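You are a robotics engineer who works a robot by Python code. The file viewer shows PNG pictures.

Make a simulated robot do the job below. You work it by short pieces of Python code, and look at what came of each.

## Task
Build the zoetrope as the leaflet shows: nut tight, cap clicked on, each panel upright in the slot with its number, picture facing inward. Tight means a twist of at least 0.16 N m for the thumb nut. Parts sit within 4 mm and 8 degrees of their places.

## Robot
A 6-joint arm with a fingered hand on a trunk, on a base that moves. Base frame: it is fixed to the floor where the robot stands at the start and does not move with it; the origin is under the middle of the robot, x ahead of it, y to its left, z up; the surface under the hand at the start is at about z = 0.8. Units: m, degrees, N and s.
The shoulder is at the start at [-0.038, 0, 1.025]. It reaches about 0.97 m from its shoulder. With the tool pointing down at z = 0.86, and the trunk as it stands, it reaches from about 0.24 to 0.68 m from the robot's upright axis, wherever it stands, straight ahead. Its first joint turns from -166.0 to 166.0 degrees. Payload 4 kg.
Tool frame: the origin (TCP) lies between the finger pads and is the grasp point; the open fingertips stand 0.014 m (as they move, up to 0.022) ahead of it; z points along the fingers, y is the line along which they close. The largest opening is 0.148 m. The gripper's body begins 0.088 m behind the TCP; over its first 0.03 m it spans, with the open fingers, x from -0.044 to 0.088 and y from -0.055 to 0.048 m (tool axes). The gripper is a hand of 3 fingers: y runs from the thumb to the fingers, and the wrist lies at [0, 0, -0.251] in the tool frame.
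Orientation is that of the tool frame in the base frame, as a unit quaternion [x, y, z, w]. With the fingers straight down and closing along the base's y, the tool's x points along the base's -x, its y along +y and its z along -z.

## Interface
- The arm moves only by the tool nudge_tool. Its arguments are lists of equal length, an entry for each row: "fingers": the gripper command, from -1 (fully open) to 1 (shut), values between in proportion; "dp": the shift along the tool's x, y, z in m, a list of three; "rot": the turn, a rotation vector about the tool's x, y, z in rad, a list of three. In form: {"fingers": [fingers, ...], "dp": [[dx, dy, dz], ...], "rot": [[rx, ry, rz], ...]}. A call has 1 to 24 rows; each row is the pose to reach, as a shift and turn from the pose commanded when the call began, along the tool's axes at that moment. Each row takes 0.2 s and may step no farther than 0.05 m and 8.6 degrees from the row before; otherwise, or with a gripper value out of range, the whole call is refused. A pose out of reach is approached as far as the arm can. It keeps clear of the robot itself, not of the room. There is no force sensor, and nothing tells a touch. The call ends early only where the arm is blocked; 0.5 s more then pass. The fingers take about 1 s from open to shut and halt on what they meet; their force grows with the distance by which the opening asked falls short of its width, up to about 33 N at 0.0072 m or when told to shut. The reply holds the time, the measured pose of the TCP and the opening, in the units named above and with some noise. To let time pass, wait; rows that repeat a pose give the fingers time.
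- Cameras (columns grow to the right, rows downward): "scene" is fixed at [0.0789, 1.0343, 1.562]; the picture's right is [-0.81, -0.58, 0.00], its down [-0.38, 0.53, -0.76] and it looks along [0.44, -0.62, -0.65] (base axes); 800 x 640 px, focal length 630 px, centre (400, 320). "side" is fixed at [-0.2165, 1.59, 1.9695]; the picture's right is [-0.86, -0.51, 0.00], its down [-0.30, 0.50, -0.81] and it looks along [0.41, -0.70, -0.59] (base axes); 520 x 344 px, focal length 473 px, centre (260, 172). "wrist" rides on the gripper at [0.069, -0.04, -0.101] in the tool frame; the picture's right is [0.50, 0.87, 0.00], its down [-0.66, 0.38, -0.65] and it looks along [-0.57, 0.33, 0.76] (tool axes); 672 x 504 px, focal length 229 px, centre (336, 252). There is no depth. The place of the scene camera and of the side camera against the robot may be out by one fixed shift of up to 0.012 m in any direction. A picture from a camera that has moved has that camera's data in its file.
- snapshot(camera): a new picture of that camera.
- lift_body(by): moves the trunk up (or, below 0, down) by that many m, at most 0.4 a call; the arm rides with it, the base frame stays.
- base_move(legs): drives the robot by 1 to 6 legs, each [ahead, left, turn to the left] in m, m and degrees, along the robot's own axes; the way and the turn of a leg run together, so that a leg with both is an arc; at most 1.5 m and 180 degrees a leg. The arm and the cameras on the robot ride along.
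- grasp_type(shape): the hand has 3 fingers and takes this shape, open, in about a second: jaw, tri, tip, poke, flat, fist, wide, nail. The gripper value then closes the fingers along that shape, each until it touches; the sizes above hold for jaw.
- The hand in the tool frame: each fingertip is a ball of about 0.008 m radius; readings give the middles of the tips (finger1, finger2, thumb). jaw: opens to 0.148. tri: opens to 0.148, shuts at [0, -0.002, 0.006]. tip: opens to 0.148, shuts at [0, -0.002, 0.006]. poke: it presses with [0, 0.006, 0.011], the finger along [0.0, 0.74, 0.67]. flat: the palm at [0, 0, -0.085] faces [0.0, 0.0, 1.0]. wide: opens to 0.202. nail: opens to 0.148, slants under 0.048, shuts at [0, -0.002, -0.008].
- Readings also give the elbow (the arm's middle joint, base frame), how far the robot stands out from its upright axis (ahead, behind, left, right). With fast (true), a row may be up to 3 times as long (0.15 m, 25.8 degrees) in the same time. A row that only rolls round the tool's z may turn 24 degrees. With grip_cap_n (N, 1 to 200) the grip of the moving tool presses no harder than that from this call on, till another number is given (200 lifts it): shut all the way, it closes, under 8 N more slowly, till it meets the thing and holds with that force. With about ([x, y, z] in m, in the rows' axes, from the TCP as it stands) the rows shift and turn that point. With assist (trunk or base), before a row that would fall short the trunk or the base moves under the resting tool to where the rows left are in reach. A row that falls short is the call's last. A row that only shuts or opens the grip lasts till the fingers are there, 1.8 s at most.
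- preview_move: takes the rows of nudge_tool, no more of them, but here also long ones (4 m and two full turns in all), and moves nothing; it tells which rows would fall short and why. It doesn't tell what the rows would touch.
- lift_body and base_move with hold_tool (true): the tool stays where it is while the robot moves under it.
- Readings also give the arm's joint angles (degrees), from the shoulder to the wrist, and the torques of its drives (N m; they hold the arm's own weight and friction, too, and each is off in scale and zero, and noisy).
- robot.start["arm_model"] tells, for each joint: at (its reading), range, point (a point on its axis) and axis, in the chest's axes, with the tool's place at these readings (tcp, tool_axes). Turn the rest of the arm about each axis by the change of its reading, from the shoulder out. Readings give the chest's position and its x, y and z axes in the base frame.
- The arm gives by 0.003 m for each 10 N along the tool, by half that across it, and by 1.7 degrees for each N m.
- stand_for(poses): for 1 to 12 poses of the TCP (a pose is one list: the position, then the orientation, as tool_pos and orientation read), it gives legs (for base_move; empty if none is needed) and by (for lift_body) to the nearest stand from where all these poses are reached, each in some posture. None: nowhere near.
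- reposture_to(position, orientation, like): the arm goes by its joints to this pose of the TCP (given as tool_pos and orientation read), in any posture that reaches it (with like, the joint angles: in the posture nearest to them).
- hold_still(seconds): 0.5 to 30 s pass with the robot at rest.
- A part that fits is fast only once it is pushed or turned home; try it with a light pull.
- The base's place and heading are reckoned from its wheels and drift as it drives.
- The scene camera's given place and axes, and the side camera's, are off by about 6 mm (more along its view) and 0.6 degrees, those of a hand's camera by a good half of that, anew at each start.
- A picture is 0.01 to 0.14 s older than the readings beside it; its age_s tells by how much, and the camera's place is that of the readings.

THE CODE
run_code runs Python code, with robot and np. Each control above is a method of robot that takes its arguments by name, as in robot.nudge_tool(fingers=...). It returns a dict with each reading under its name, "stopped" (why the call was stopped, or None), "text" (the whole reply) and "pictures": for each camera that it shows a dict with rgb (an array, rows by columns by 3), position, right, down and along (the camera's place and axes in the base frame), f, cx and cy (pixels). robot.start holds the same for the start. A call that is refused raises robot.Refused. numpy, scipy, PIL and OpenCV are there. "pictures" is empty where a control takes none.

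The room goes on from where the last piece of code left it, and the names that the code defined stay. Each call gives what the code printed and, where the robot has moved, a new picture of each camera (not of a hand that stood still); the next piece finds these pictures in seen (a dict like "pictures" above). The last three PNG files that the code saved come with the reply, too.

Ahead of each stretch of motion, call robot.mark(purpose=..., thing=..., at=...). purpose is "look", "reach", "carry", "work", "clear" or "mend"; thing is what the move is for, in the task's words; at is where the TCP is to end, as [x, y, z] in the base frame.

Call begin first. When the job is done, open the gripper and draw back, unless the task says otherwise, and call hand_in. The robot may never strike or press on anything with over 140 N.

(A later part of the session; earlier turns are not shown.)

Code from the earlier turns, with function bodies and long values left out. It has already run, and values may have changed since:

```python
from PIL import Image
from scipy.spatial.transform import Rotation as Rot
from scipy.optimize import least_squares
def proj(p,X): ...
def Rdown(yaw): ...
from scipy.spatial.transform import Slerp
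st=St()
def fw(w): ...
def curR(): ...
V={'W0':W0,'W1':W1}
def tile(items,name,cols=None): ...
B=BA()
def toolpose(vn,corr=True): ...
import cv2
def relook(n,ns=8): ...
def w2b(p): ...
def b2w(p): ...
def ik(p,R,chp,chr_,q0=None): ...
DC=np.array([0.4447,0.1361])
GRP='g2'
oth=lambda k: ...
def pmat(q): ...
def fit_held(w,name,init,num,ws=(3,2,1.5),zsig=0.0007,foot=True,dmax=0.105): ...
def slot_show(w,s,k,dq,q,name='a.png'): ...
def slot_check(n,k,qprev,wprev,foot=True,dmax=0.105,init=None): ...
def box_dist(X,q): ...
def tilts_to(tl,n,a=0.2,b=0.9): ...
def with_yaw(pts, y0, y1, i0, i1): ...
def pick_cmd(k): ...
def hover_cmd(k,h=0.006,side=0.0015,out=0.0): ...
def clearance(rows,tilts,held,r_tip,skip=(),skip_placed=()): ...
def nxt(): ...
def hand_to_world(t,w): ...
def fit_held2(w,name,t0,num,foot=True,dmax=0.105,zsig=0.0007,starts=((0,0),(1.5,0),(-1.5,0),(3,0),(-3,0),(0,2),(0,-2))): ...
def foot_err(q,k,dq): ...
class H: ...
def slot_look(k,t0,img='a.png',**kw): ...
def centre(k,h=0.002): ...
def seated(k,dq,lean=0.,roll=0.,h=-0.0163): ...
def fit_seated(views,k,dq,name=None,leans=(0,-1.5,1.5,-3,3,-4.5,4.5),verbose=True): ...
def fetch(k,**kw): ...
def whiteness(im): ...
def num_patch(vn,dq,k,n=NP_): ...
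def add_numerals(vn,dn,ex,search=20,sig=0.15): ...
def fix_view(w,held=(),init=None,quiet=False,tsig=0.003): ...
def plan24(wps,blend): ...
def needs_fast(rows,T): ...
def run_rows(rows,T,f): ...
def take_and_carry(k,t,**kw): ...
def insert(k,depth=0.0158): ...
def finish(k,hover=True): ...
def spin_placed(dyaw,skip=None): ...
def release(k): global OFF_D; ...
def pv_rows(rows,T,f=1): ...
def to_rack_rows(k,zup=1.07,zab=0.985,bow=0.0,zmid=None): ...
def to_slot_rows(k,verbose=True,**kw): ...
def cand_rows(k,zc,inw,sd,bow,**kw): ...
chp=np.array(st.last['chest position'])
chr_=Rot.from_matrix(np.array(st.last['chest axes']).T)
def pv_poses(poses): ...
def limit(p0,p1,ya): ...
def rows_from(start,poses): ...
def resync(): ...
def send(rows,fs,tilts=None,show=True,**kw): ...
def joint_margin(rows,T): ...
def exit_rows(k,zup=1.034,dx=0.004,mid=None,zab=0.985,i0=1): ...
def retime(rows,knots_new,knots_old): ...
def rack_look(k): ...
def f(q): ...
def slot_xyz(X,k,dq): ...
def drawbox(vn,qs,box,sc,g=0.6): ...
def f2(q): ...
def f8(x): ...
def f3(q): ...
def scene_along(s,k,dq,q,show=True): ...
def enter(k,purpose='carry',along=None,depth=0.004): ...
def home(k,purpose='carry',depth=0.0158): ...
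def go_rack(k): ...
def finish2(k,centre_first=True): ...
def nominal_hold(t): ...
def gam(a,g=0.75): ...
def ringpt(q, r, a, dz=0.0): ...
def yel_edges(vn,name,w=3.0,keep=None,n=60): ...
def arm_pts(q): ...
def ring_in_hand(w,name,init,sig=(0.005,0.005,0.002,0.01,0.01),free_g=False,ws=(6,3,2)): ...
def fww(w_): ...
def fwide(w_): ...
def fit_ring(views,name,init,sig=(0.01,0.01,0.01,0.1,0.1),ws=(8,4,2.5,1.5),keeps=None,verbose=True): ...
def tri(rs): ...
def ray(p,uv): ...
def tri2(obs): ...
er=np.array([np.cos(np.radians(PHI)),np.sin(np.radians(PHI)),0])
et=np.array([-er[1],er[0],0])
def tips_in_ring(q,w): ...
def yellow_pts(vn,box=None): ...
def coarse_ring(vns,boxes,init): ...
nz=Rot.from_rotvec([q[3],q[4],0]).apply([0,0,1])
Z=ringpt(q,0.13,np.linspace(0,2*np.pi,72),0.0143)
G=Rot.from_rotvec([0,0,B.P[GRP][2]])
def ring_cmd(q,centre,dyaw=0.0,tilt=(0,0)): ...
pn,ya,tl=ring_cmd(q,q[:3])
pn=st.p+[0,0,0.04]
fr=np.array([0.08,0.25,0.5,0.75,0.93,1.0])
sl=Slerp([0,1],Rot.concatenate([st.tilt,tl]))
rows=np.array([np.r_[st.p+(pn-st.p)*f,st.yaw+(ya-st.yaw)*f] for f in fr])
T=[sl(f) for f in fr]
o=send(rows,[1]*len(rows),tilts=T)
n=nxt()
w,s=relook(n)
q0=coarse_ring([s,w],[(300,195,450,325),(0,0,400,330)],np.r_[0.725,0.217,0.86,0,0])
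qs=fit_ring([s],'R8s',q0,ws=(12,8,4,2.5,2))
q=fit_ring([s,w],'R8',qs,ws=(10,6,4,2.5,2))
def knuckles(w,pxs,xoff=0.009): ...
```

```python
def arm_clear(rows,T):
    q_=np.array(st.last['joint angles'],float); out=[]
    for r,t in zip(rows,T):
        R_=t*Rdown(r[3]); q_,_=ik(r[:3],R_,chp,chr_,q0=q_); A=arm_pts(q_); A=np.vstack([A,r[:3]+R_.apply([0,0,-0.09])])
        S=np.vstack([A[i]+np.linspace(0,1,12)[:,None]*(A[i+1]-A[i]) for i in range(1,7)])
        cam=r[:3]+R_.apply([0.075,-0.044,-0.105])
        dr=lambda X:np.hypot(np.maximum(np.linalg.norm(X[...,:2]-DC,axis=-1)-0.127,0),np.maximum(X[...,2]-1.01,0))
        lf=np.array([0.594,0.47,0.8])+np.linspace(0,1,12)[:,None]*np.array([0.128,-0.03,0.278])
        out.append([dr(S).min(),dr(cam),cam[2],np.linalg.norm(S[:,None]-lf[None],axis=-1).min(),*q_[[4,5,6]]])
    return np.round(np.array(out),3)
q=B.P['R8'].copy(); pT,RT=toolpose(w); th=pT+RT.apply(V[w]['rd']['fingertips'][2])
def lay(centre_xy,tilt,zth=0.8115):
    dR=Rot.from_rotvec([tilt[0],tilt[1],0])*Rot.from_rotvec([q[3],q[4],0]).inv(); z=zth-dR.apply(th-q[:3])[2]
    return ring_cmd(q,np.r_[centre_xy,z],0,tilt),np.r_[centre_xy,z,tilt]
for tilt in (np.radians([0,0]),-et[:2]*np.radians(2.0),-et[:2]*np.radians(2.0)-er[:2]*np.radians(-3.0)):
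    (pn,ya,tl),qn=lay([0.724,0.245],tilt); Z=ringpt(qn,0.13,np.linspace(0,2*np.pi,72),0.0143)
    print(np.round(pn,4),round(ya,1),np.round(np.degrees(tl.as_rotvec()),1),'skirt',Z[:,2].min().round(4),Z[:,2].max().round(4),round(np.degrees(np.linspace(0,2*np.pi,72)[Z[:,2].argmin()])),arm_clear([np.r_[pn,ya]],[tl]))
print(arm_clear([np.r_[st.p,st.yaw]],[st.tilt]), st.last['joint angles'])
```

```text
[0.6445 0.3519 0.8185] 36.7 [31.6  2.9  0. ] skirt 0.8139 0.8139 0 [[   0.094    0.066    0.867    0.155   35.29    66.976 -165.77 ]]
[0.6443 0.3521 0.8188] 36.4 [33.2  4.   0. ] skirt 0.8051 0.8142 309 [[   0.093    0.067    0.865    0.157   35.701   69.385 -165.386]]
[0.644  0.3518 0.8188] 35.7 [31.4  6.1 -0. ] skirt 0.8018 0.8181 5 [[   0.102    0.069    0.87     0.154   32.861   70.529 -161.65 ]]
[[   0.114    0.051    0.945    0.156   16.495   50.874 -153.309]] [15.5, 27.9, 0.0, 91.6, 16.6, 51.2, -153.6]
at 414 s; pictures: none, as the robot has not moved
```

```python
tilt=-et[:2]*np.radians(2.0)+er[:2]*np.radians(2.0)
(pn,ya,tl),qn=lay([0.724,0.245],tilt); Z=ringpt(qn,0.13,np.linspace(0,2*np.pi,72),0.0143); print(Z[:,2].min())
fr=np.array([0.1,0.3,0.53,0.76,0.92,1.0,1.0]); fz=np.array([0.0,0.08,0.25,0.5,0.75,0.93,1.0]); sl=Slerp([0,1],Rot.concatenate([st.tilt,tl]))
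fxy=np.array([0.15,0.42,0.7,0.9,1,1,1])
rows=np.array([np.r_[st.p[:2]+(pn-st.p)[:2]*a,st.p[2]+(pn-st.p)[2]*b,st.yaw+(ya-st.yaw)*f] for f,a,b in zip(fr,fxy,fz)]); T=[sl(f) for f in fr]
print(arm_clear(rows,T),needs_fast(rows,T)); assert pv_rows(rows,T).startswith('every') and not needs_fast(rows,T)
robot.mark(purpose='mend',thing='yellow ring',at=[float(v) for v in pn])
o=send(rows,[1]*len(rows),tilts=T); print(o['fingertips'],o['joint angles'])
n=nxt(); w,s=relook(n)
q0=coarse_ring([s,w],[(300,215,450,345),(0,0,500,360)],qn); print(q0,np.degrees(q0[3:]))
qs=fit_ring([s],'R9s',q0,ws=(12,8,4,2.5,2)); q=fit_ring([s,w],'R9',qs,ws=(10,6,4,2.5,2)); tips_in_ring(q,w)
Z=ringpt(q,0.13,np.linspace(0,2*np.pi,72),0.0143); print('skirt',Z[:,2].min(),Z[:,2].max(),np.degrees(np.linspace(0,2*np.pi,72)[Z[:,2].argmin()]))
Image.fromarray(B.draw(s,np.array((295,205,450,350)),7)).save('b.png')
```

```text
0.8034509584640411
[[   0.116    0.054    0.941    0.154   18.565   53.046 -154.481]
 [   0.117    0.059    0.931    0.15    22.454   57.114 -156.63 ]
 [   0.118    0.063    0.916    0.148   26.538   61.567 -158.746]
 [   0.116    0.067    0.897    0.149   30.244   65.946 -160.693]
 [   0.107    0.068    0.881    0.151   32.629   68.887 -161.984]
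 [   0.1      0.068    0.871    0.155   33.745   70.339 -162.747]
 [   0.099    0.068    0.868    0.155   33.799   70.123 -162.883]] False
t 415.2 cmd [0.6441 0.3519 0.8188] yaw 35.9 err mm [-1.2  0.2  0.4] deg [-0.03 -0.02  0.22] w 0.0214 stop None
[[0.0035, 0.0038, 0.0003], [-0.008, 0.0047, 0.0012], [0.0005, -0.0113, 0.0011]] [19.2, 41.3, 0.0, 79.4, 33.9, 70.0, -163.0]
[ 0.7211  0.2439  0.8248 -0.0041  0.054 ] [-0.2336  3.0931]
ring [0.7209 0.2456 0.8265] tilt [-0.21  3.66] [('S159', 127, 0.17)]
ring [0.7225 0.2439 0.8251] tilt [-0.04  3.37] [('S159', 127, 0.27), ('W159', 40, 0.53)]
f1 r 0.1354 z -0.0101 az 127 | f2 r 0.1364 z -0.0072 az 122 | thumb r 0.1222 z -0.0166 az 125 | 
skirt 0.803150861858236 0.8184444057633649 0.0
at 415 s; pictures: scene, wrist, side, b.png
```

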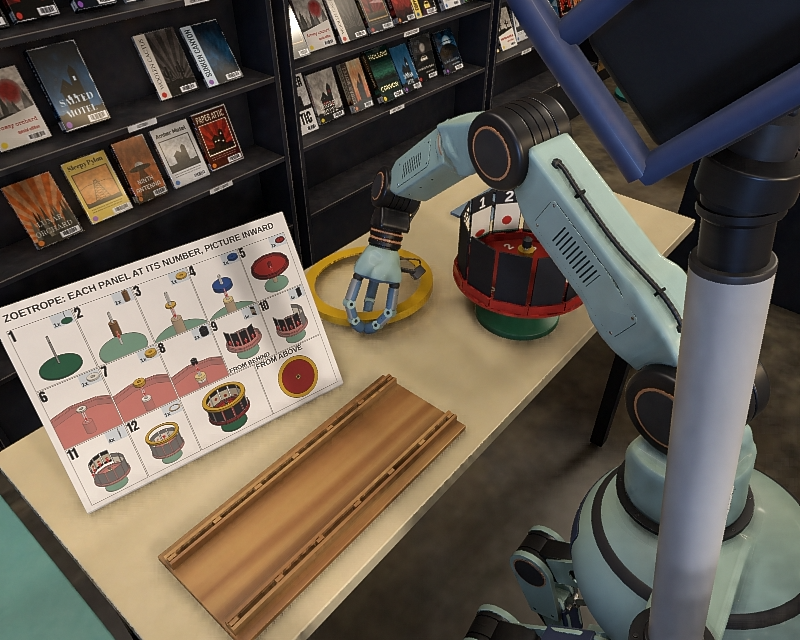

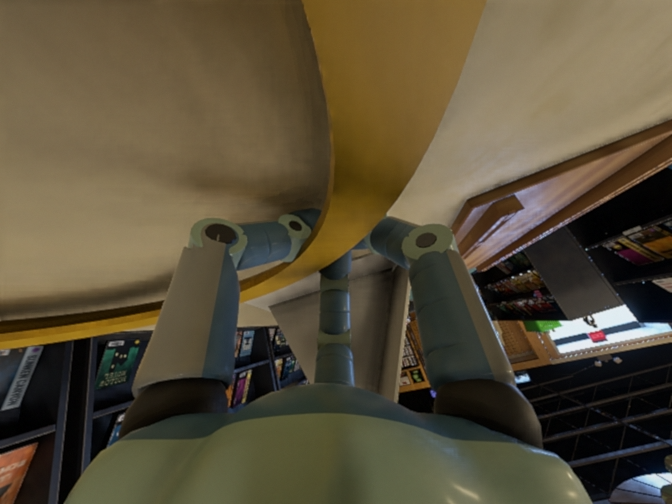

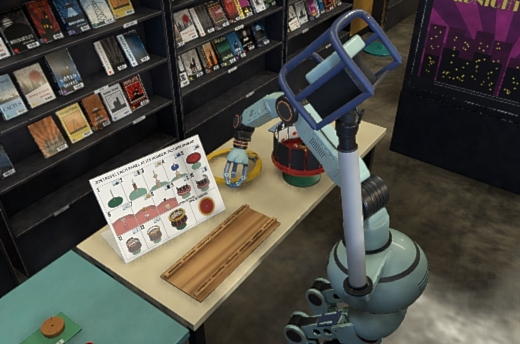

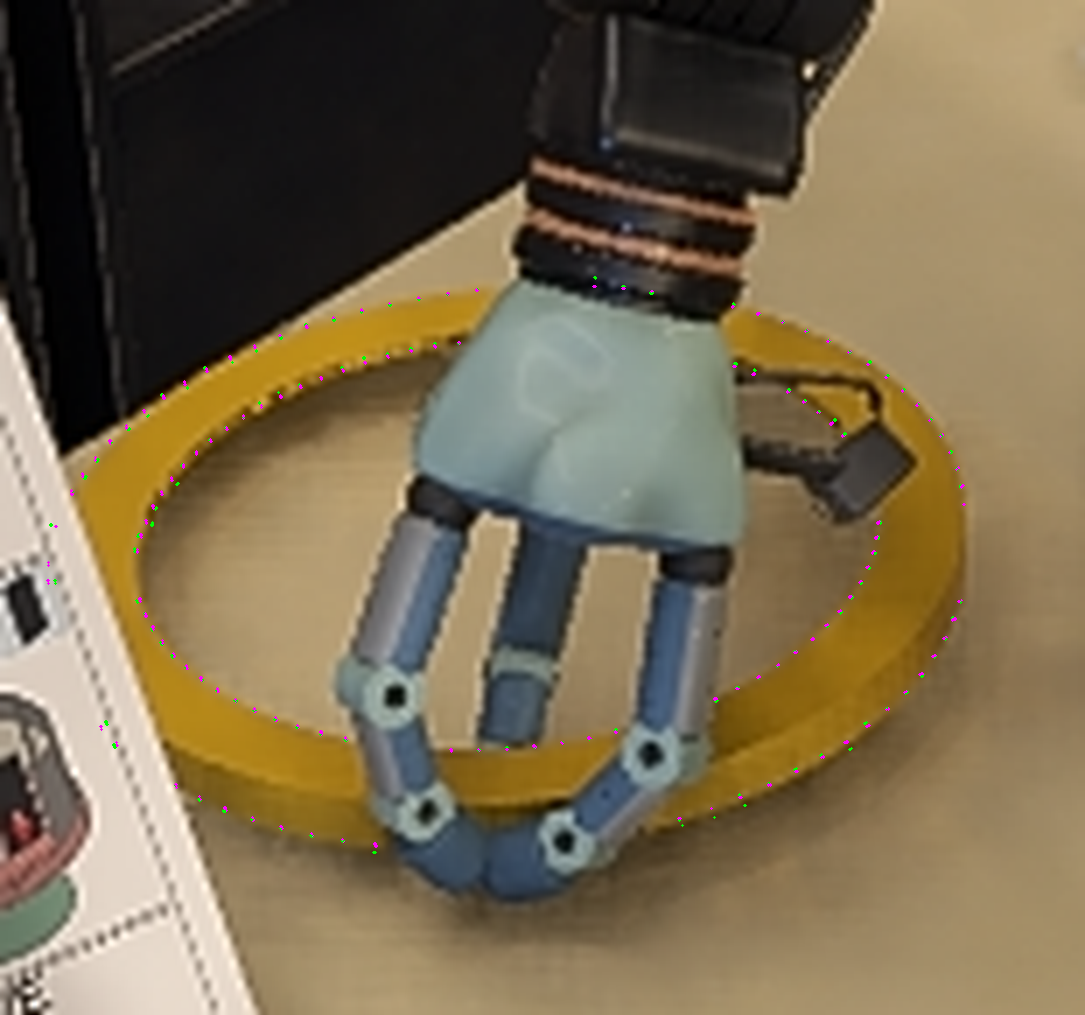

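```python
PHI=126.0; er=np.array([np.cos(np.radians(PHI)),np.sin(np.radians(PHI)),0]); et=np.array([-er[1],er[0],0]); YG=PHI-90
TL=Rot.from_rotvec(et*np.radians(2.0)); RC=q[:2].copy(); sl=Slerp([0,1],Rot.concatenate([st.tilt,TL]))
pT,RT=toolpose(w); off=pT-b2w(st.p); print(off)
rows=[];T=[];fs=[]
for f,rho,zt,rr,zc in ((0.02,0.019,0.005,0.117,0.8125),(0.14,0.024,0.006,0.111,0.813),(0.33,0.028,0.006,0.104,0.813),(0.54,0.031,0.006,0.098,0.813),(0.75,0.034,0.006,0.093,0.8135),(0.92,0.036,0.006,0.089,0.814),(1.0,0.037,0.006,0.0875,0.8145)):
    t_=sl(f); ya=st.yaw+(YG-st.yaw)*f; X=np.r_[RC,zc]+rr*er; p_=w2b(X-(t_*Rdown(ya)).apply([0,-rho,zt])-off*[1,1,0])
    rows.append(np.r_[p_,ya]); T.append(t_); fs.append(fw(2*(rho-0.008)))
rows=np.array(rows); print(np.round(np.r_[st.p,st.yaw],4)); print(np.round(np.c_[rows,fs],4)); print(arm_clear(rows,T)[:,:4].min(0),needs_fast(rows,T)); assert pv_rows(rows,T).startswith('every') and not needs_fast(rows,T)
robot.mark(purpose='mend',thing='yellow ring',at=[float(v) for v in rows[-1][:3]])
o=send(rows,fs,tilts=T); print(o['fingertips'],o['joint angles'])
n=nxt(); w,s=relook(n)
q0=coarse_ring([s,w],[(300,215,450,345),(0,0,420,330)],np.r_[RC,0.8141,0,0]); print(q0,np.degrees(q0[3:]))
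qs=fit_ring([s],'R10s',q0,ws=(12,8,4,2.5,2)); q=fit_ring([s,w],'R10',qs,ws=(10,6,4,2.5,2)); tips_in_ring(q,w)
Image.fromarray(B.draw(w,np.array((0,0,672,420)),2)).save('a.png'); Image.fromarray(B.draw(s,np.array((295,205,450,350)),7)).save('b.png')
```

```text
[0.0001 0.0015 0.0001]
[ 0.6441  0.3519  0.8188 35.9305]
[[ 0.641   0.3489  0.8257 35.9318  0.7027]
 [ 0.6416  0.348   0.8283 35.9402  0.5676]
 [ 0.6431  0.347   0.8276 35.9534  0.4595]
 [ 0.6446  0.3461  0.8254 35.968   0.3784]
 [ 0.6455  0.3458  0.8229 35.9826  0.2973]
 [ 0.6465  0.345   0.8203 35.9944  0.2432]
 [ 0.6468  0.3448  0.8192 36.      0.2162]]
[0.101 0.064 0.877 0.107] False
t 417.0 cmd [0.6468 0.3448 0.8192] yaw 36.0 err mm [ 0.1 -0.2  0.1] deg [-0.17 -0.    0.11] w 0.0576 stop None
[[0.0314, 0.0181, 0.0069], [-0.0318, 0.0178, 0.0051], [-0.0008, -0.0381, 0.0063]] [6.7, 30.5, 0.0, 92.7, -0.4, 44.7, -132.2]
[ 0.7168  0.242   0.8108 -0.0038 -0.0306] [-0.215  -1.7526]
ring [0.7167 0.2454 0.8142] tilt [-0.05 -0.02] [('S160', 132, 0.16)]
ring [0.7178 0.244  0.8134] tilt [ 0.07 -0.58] [('S160', 130, 0.25), ('W160', 50, 0.36)]
f1 r 0.1407 z -0.0018 az 137 | f2 r 0.1426 z -0.0006 az 111 | thumb r 0.0822 z 0.0003 az 122 |
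at 417 s; pictures: scene, wrist, side, a.png, b.png
```

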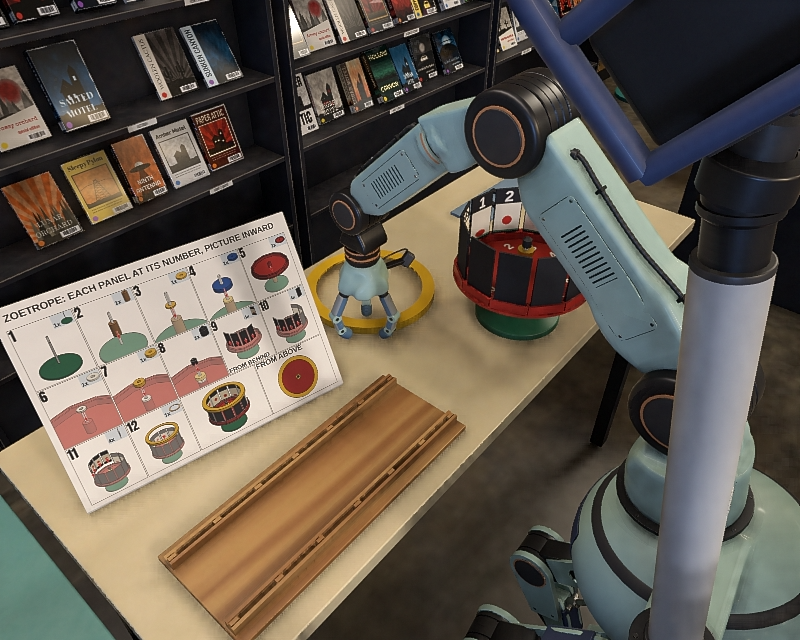

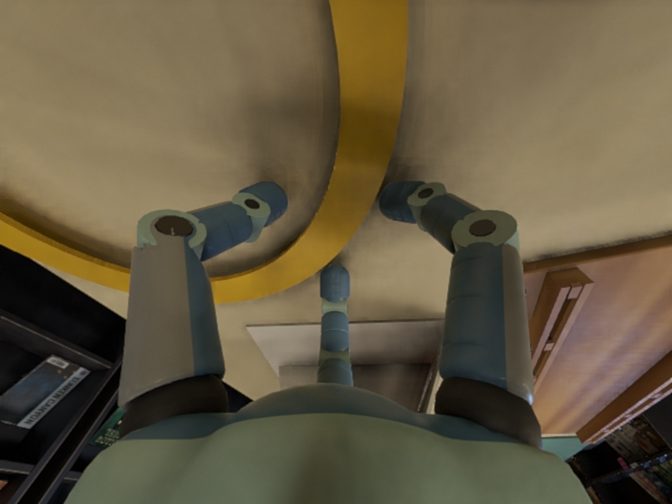

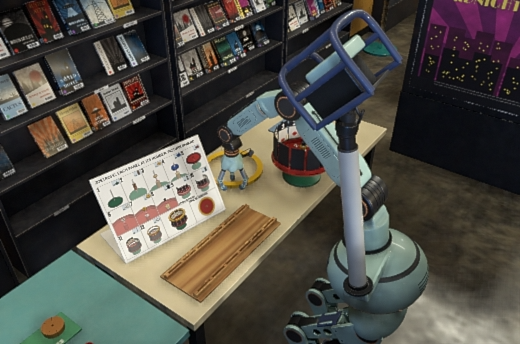

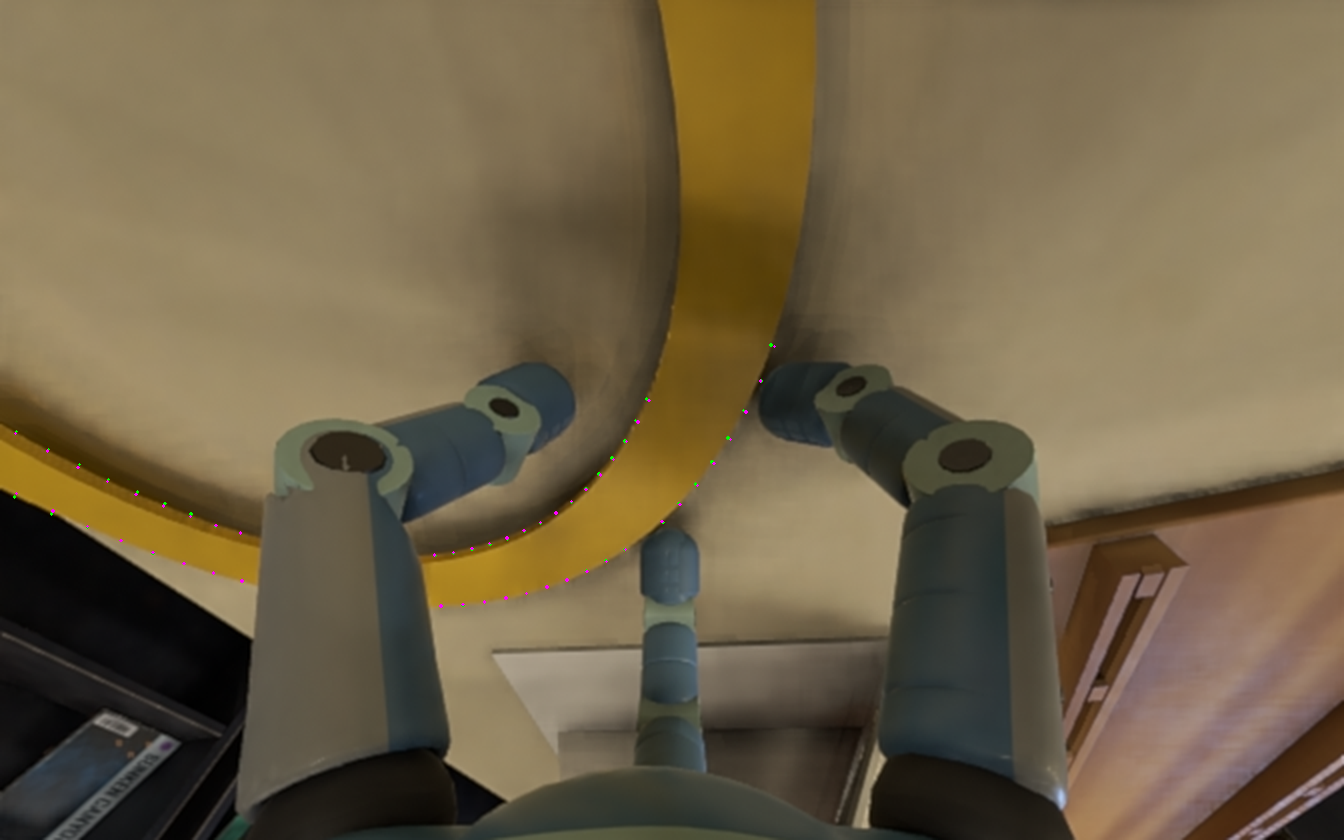

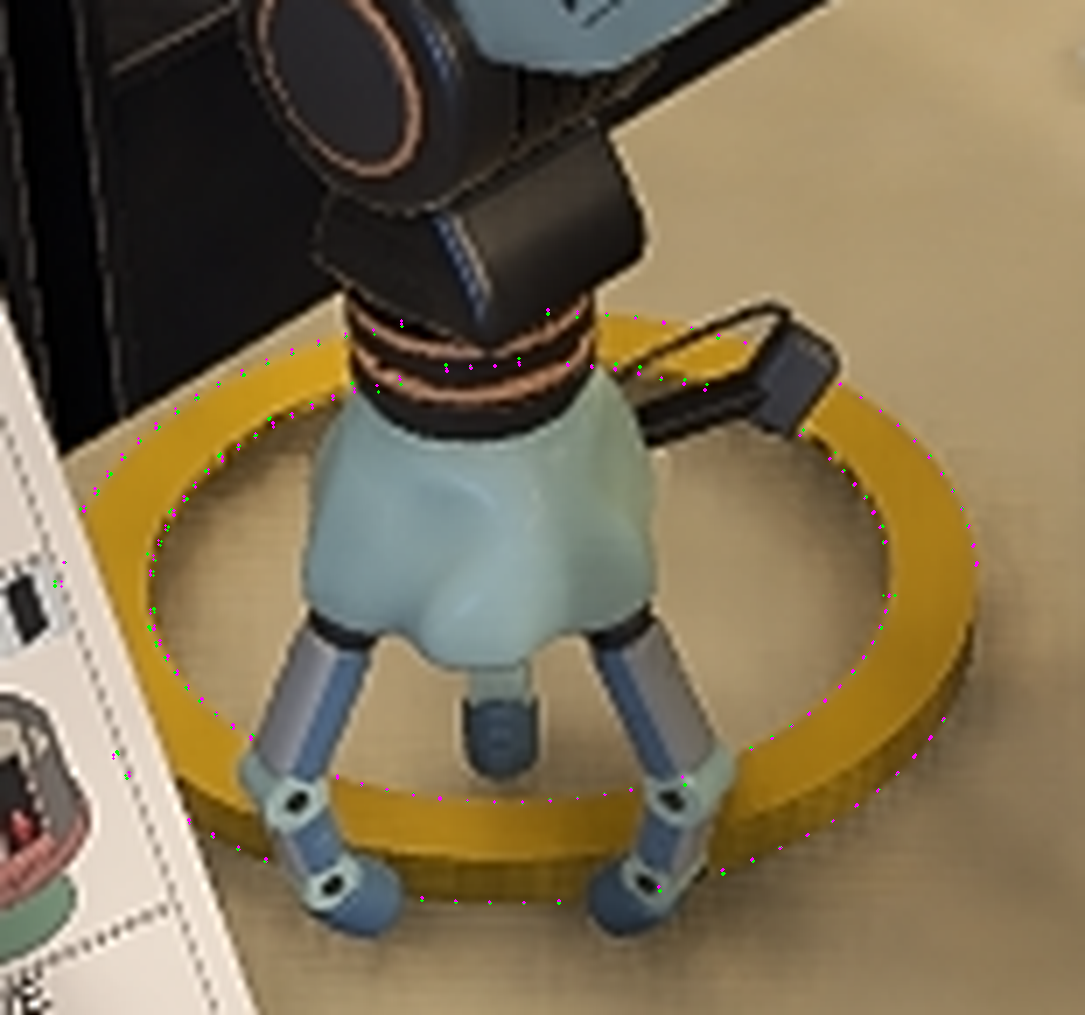

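```python
q=fit_ring([w],'R10w',np.r_[0.716,0.245,0.8141,0,0],sig=(0.005,0.005,0.003,0.002,0.002),ws=(16,10,6,4,2.5,2)); tips_in_ring(q,w); pT,RT=toolpose(w); print(pT,b2w(st.p))
d=pT[:2]-q[:2]; print('hand radius %.4f az %.1f  yaw+90 %.1f'%(np.linalg.norm(d),np.degrees(np.arctan2(d[1],d[0])),st.yaw+90))
Image.fromarray(B.draw(w,np.array((0,0,672,420)),2)).save('a.png')
from PIL import ImageDraw
vn='W158'; qq=fit_ring([vn],'R8w',B.P['R8'],ws=(4,2.5,2)); box=np.array((0,285,180,365)); sc=8
im=Image.fromarray(gam(V[vn]['f32'][box[1]:box[3],box[0]:box[2]],0.7)).resize(((box[2]-box[0])*sc,(box[3]-box[1])*sc),Image.BICUBIC); d_=ImageDraw.Draw(im); a=np.linspace(0,2*np.pi,400); c=B.cam(vn)
for r_,dz,col in ((0.13,0,'white'),(0.1057,0,'white'),(0.1057,0.003,'cyan'),(0.13,0.0143,'red'),(0.126,0.0143,'lime'),(0.122,0.0143,'blue')):
    X=ringpt(qq,r_,a,dz); X=X[(X-c['position'])@c['along']>0.02]
    for u in (proj(c,X)-box[:2])*sc: d_.ellipse([u[0]-1,u[1]-1,u[0]+1,u[1]+1],fill=col)
im.save('b.png')
```

```text
ring [0.7192 0.2438 0.814 ] tilt [-0.01 -0.04] [('W160', 55, 0.21)]
f1 r 0.1419 z -0.0033 az 137 | f2 r 0.1434 z -0.0015 az 112 | thumb r 0.0832 z -0.0007 az 123 | 
[0.6506 0.3439 0.8182] [0.6491 0.3432 0.8192]
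hand radius 0.1214 az 124.4  yaw+90 126.0
ring [0.7164 0.2205 0.9134] tilt [-22.19  -5.88] [('W158', 32, 0.2)]
at 417 s; pictures: a.png, b.png
```

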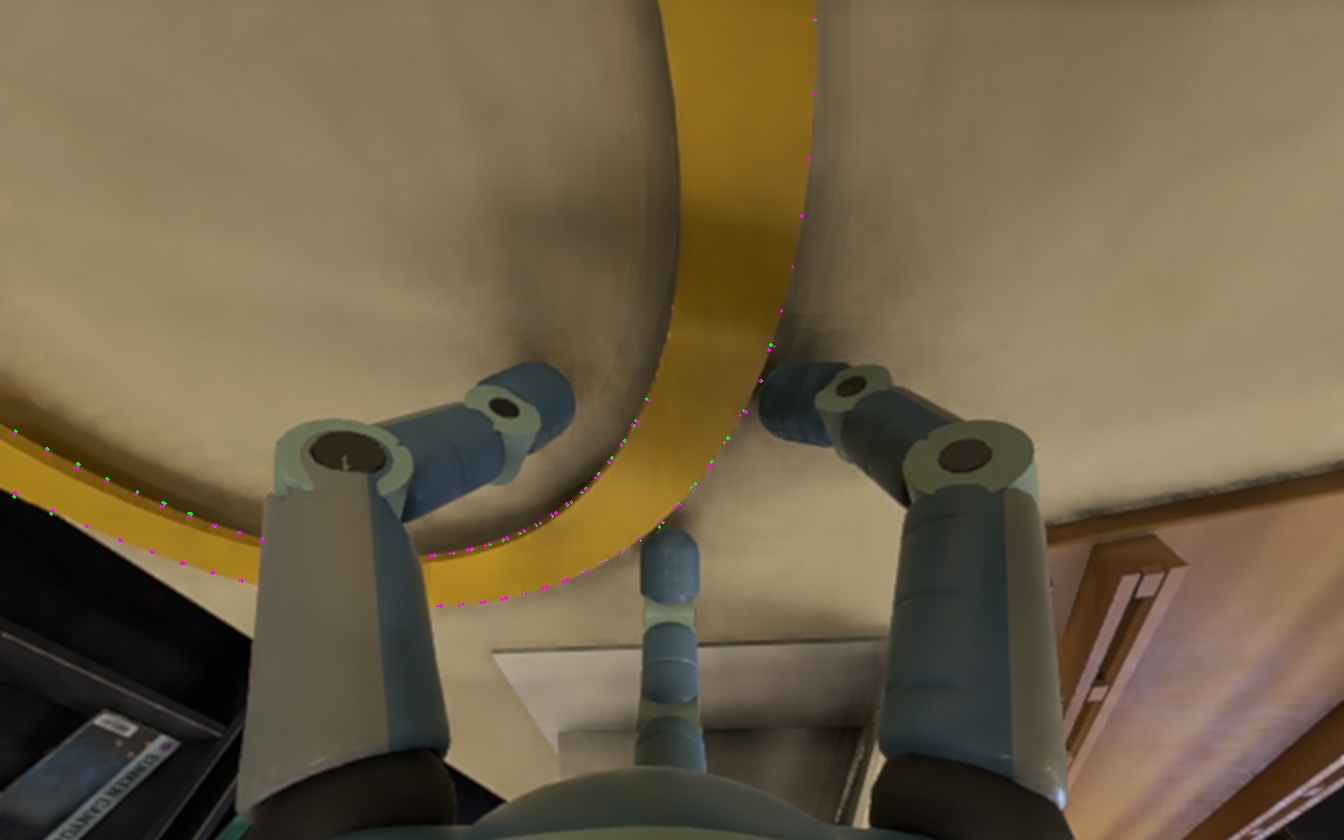

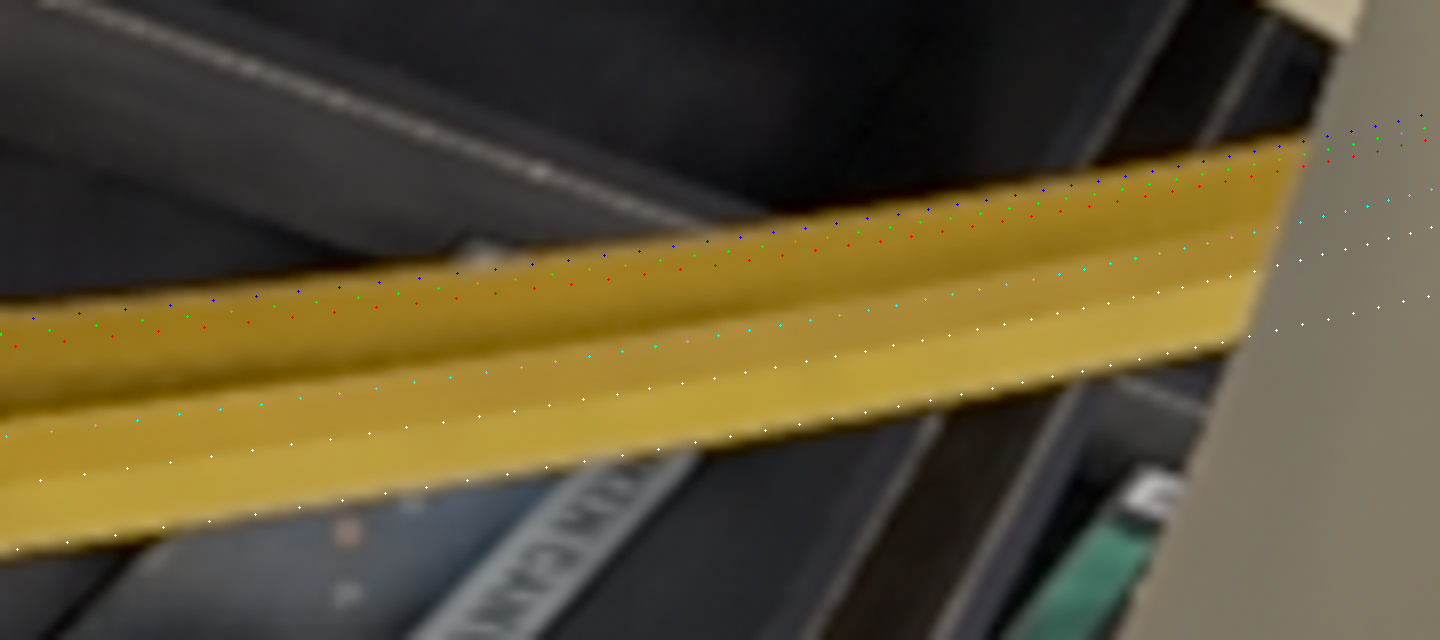

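```python
B.add('rg',[0.130,0.1057,0.0145,0.004],[0.001,0.001,0.001,0.001])
PHI=124.5; er=np.array([np.cos(np.radians(PHI)),np.sin(np.radians(PHI)),0]); et=np.array([-er[1],er[0],0]); YG=PHI-90
p1=st.p+0.0022*er-[0,0,0.0006]
robot.mark(purpose='reach',thing='yellow ring',at=[float(v) for v in p1])
o=send(np.array([np.r_[p1,YG]]*3),[fw(0.052),fw(0.048),1],grip_cap_n=6); print(o['fingertips'],o['joint torques'])
def ring_look(name,init,boxes=((295,205,450,350),(0,0,420,330)),coarse=True,img=True):
    n=nxt(); w,s=relook(n)
    q0=coarse_ring([s,w],list(boxes),init) if coarse else init
    qs=fit_ring([s],name+'s',q0,ws=(12,8,4,2.5,2)); qw=fit_ring([w],name+'w',qs,sig=(0.005,0.005,0.005,0.03,0.03),ws=(16,10,6,4,2.5,2)); tips_in_ring(qw,w)
    for k in [k for k in B.obs if k[0] in (w,s)]: del B.obs[k]
    q=fit_ring([s,w],name,(qs+qw)/2,ws=(8,4,2.5,2)); Z=ringpt(q,0.13,np.linspace(0,2*np.pi,72),0.0145); print('skirt %.4f %.4f lowest at %.0f'%(Z[:,2].min(),Z[:,2].max(),np.degrees(np.linspace(0,2*np.pi,72)[Z[:,2].argmin()])))
    if img: Image.fromarray(B.draw(w,np.array((0,0,672,420)),2)).save('a.png'); Image.fromarray(B.draw(s,np.array(boxes[0]),7)).save('b.png')
    return w,s,q
w,s,q=ring_look('R11',B.P['R10s'])
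```

```text
t 419.3 cmd [0.6455 0.3466 0.8186] yaw 34.5 err mm [0.4 0.7 1.2] deg [0.03 0.09 0.19] w 0.033 stop None
[[0.0164, 0.012, 0.0049], [-0.0183, 0.0114, 0.0054], [-0.0003, -0.0254, 0.0057]] [0.76, -30.24, -0.16, -6.3, -0.03, -0.01, -0.06]
ring [0.717  0.2453 0.8147] tilt [-0.05 -0.12] [('S161', 124, 0.22)]
ring [0.7189 0.2454 0.8134] tilt [ 0.1  -0.33] [('W161', 60, 0.26)]
f1 r 0.1365 z -0.0002 az 132 | f2 r 0.1361 z -0.0009 az 117 | thumb r 0.0981 z 0.0001 az 125 | 
ring [0.7183 0.2448 0.814 ] tilt [ 0.08 -0.29] [('S161', 123, 0.34), ('W161', 57, 0.6)]
skirt 0.7989 0.8002 lowest at 193
at 419 s; pictures: scene, wrist, side, a.png, b.png
```

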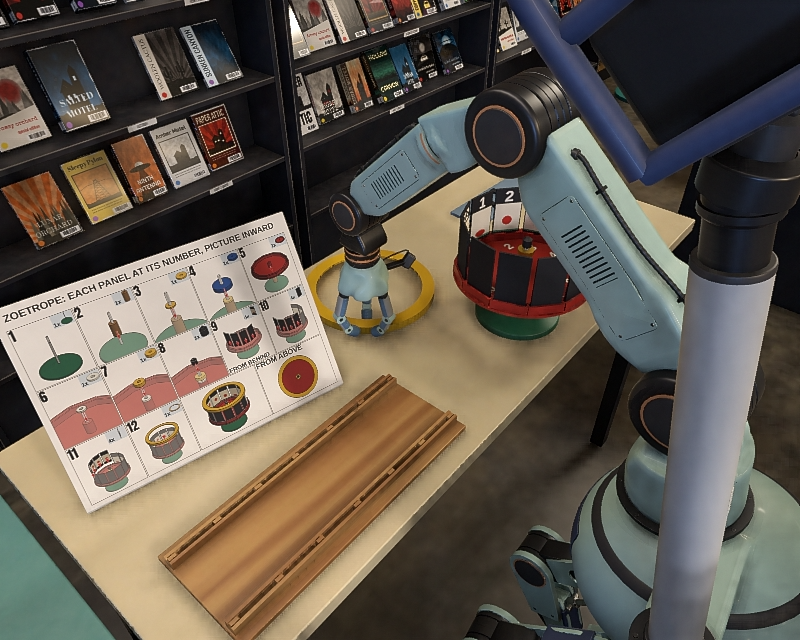

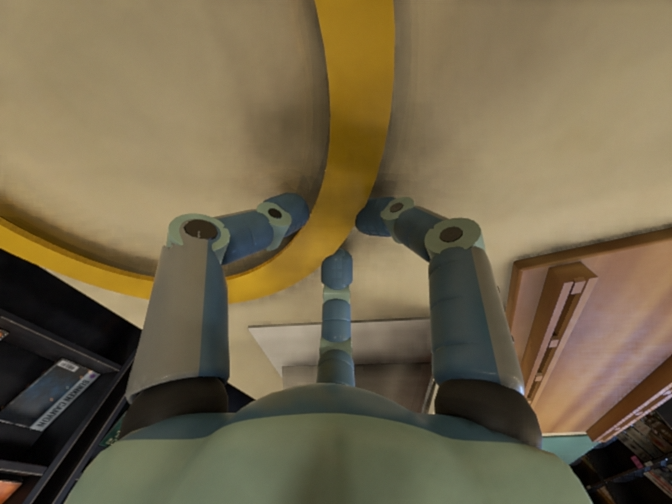

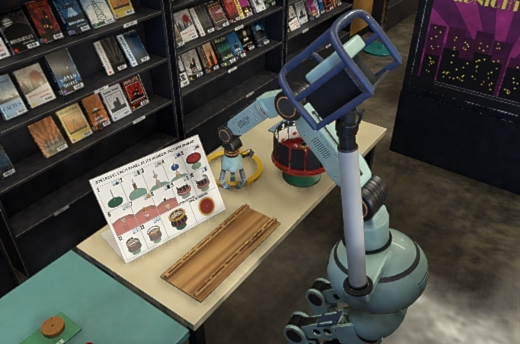

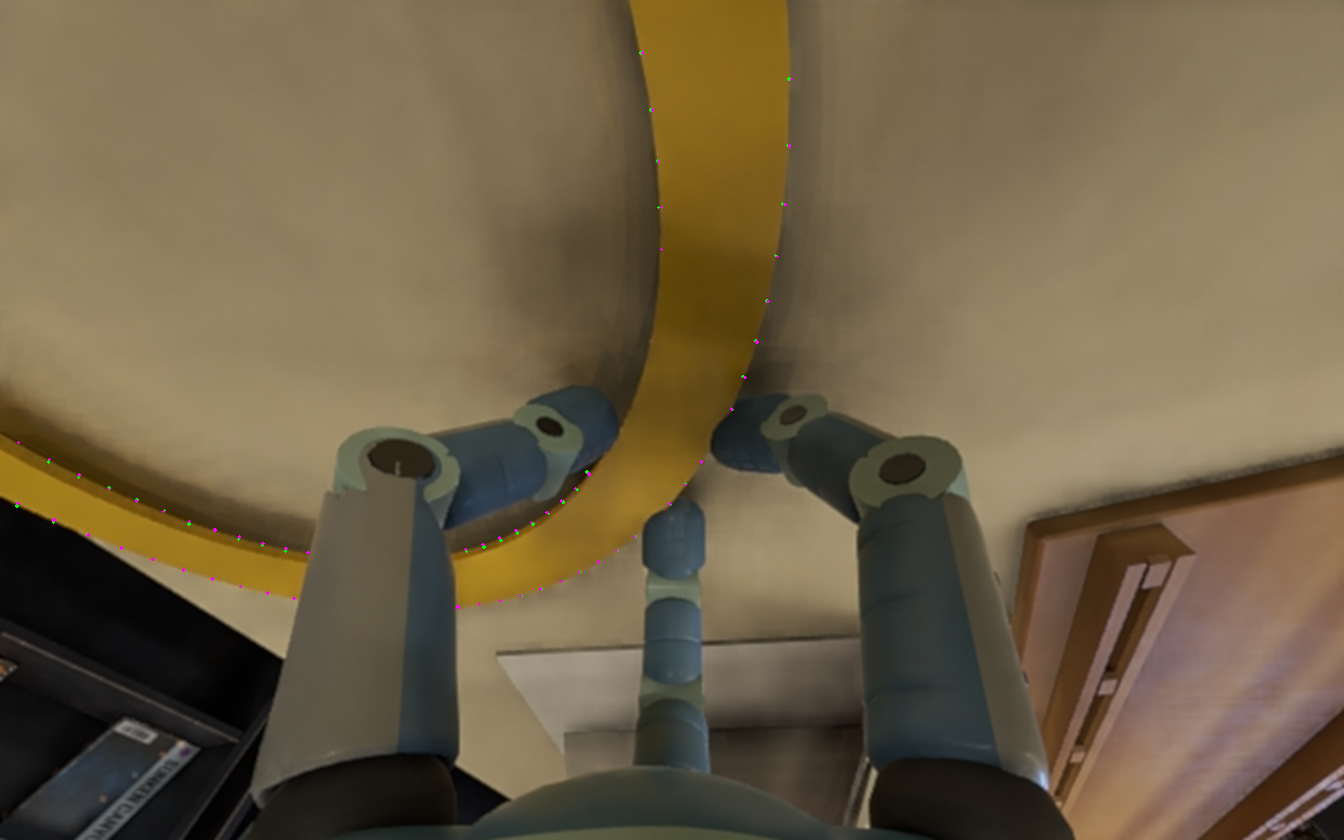

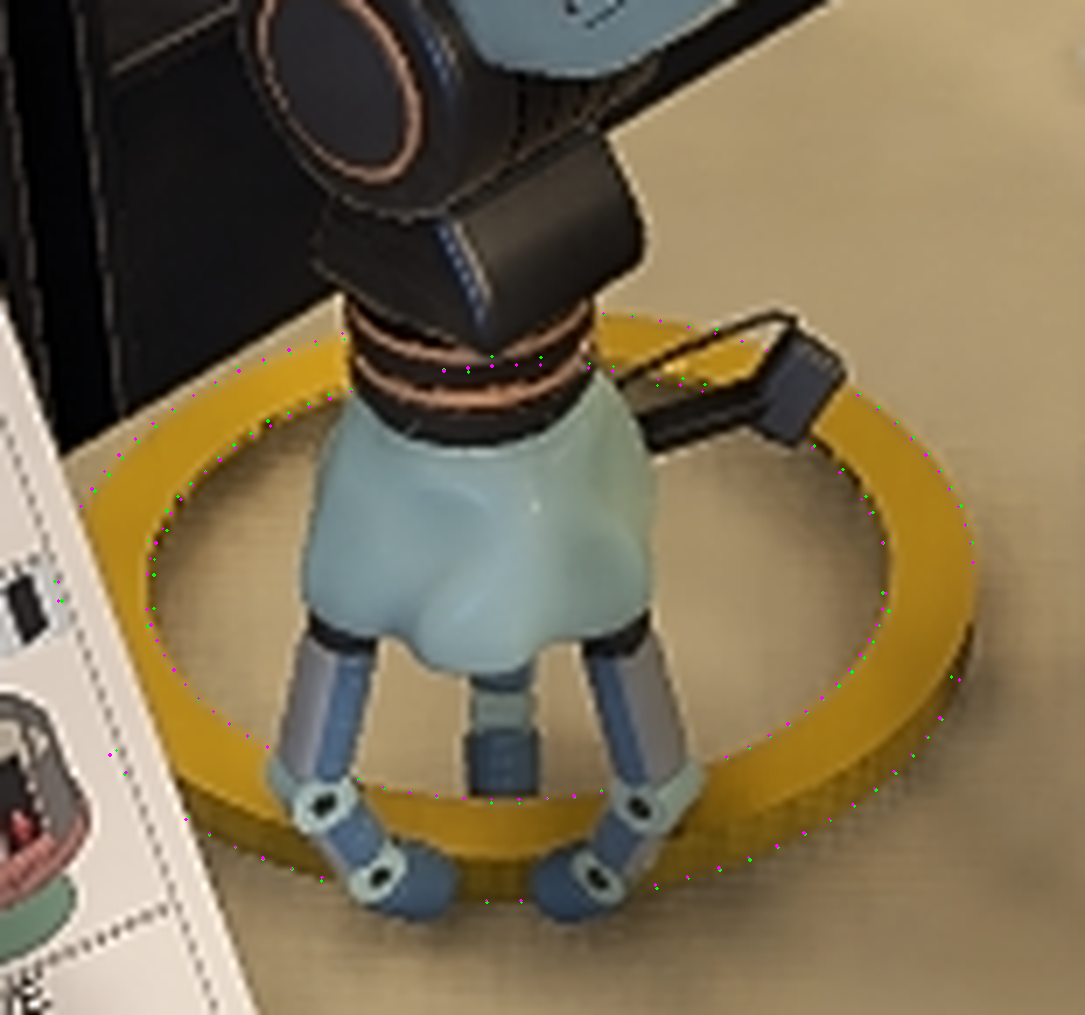

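```python
robot.mark(purpose='carry',thing='yellow ring',at=[0.475,0.257,1.012])
p0=st.p.copy()
o=send(np.array([np.r_[p0+[0,0,dz],st.yaw] for dz in (0,0,0.002,0.007,0.012,0.015)]),[1]*6,grip_cap_n=10); print(o['fingertips'],o['joint torques'])
w,s,q=ring_look('R12',B.P['R11']+[0,0,0.012,0,0])
nz=Rot.from_rotvec([q[3],q[4],0]).apply([0,0,1]); print('normal along er,et deg',np.degrees(np.arcsin([nz@er,nz@et])))
```

```text
t 421.0 cmd [0.6455 0.3466 0.8336] yaw 34.5 err mm [-0.3  0.5 -0.4] deg [0.04 0.09 0.16] w 0.0314 stop None
[[0.0154, 0.01, 0.004], [-0.0166, 0.0099, 0.0046], [0.0002, -0.0269, 0.0061]] [0.33, -31.38, 0.5, -6.56, -0.09, 0.02, -0.08]
ring [0.7193 0.2418 0.8197] tilt [2.27 1.58] [('S162', 130, 0.25)]
ring [0.7199 0.2441 0.82  ] tilt [2.52 1.04] [('W162', 61, 0.21)]
f1 r 0.1361 z 0.0015 az 131 | f2 r 0.1361 z 0.0006 az 118 | thumb r 0.0982 z 0.0022 az 125 | 
ring [0.7194 0.2434 0.8209] tilt [2.44 1.52] [('S162', 125, 0.32), ('W162', 62, 0.57)]
skirt 0.7999 0.8129 lowest at 304
normal along er,et deg [-2.8684  0.1302]
at 421 s; pictures: scene, wrist, side, a.png, b.png
```

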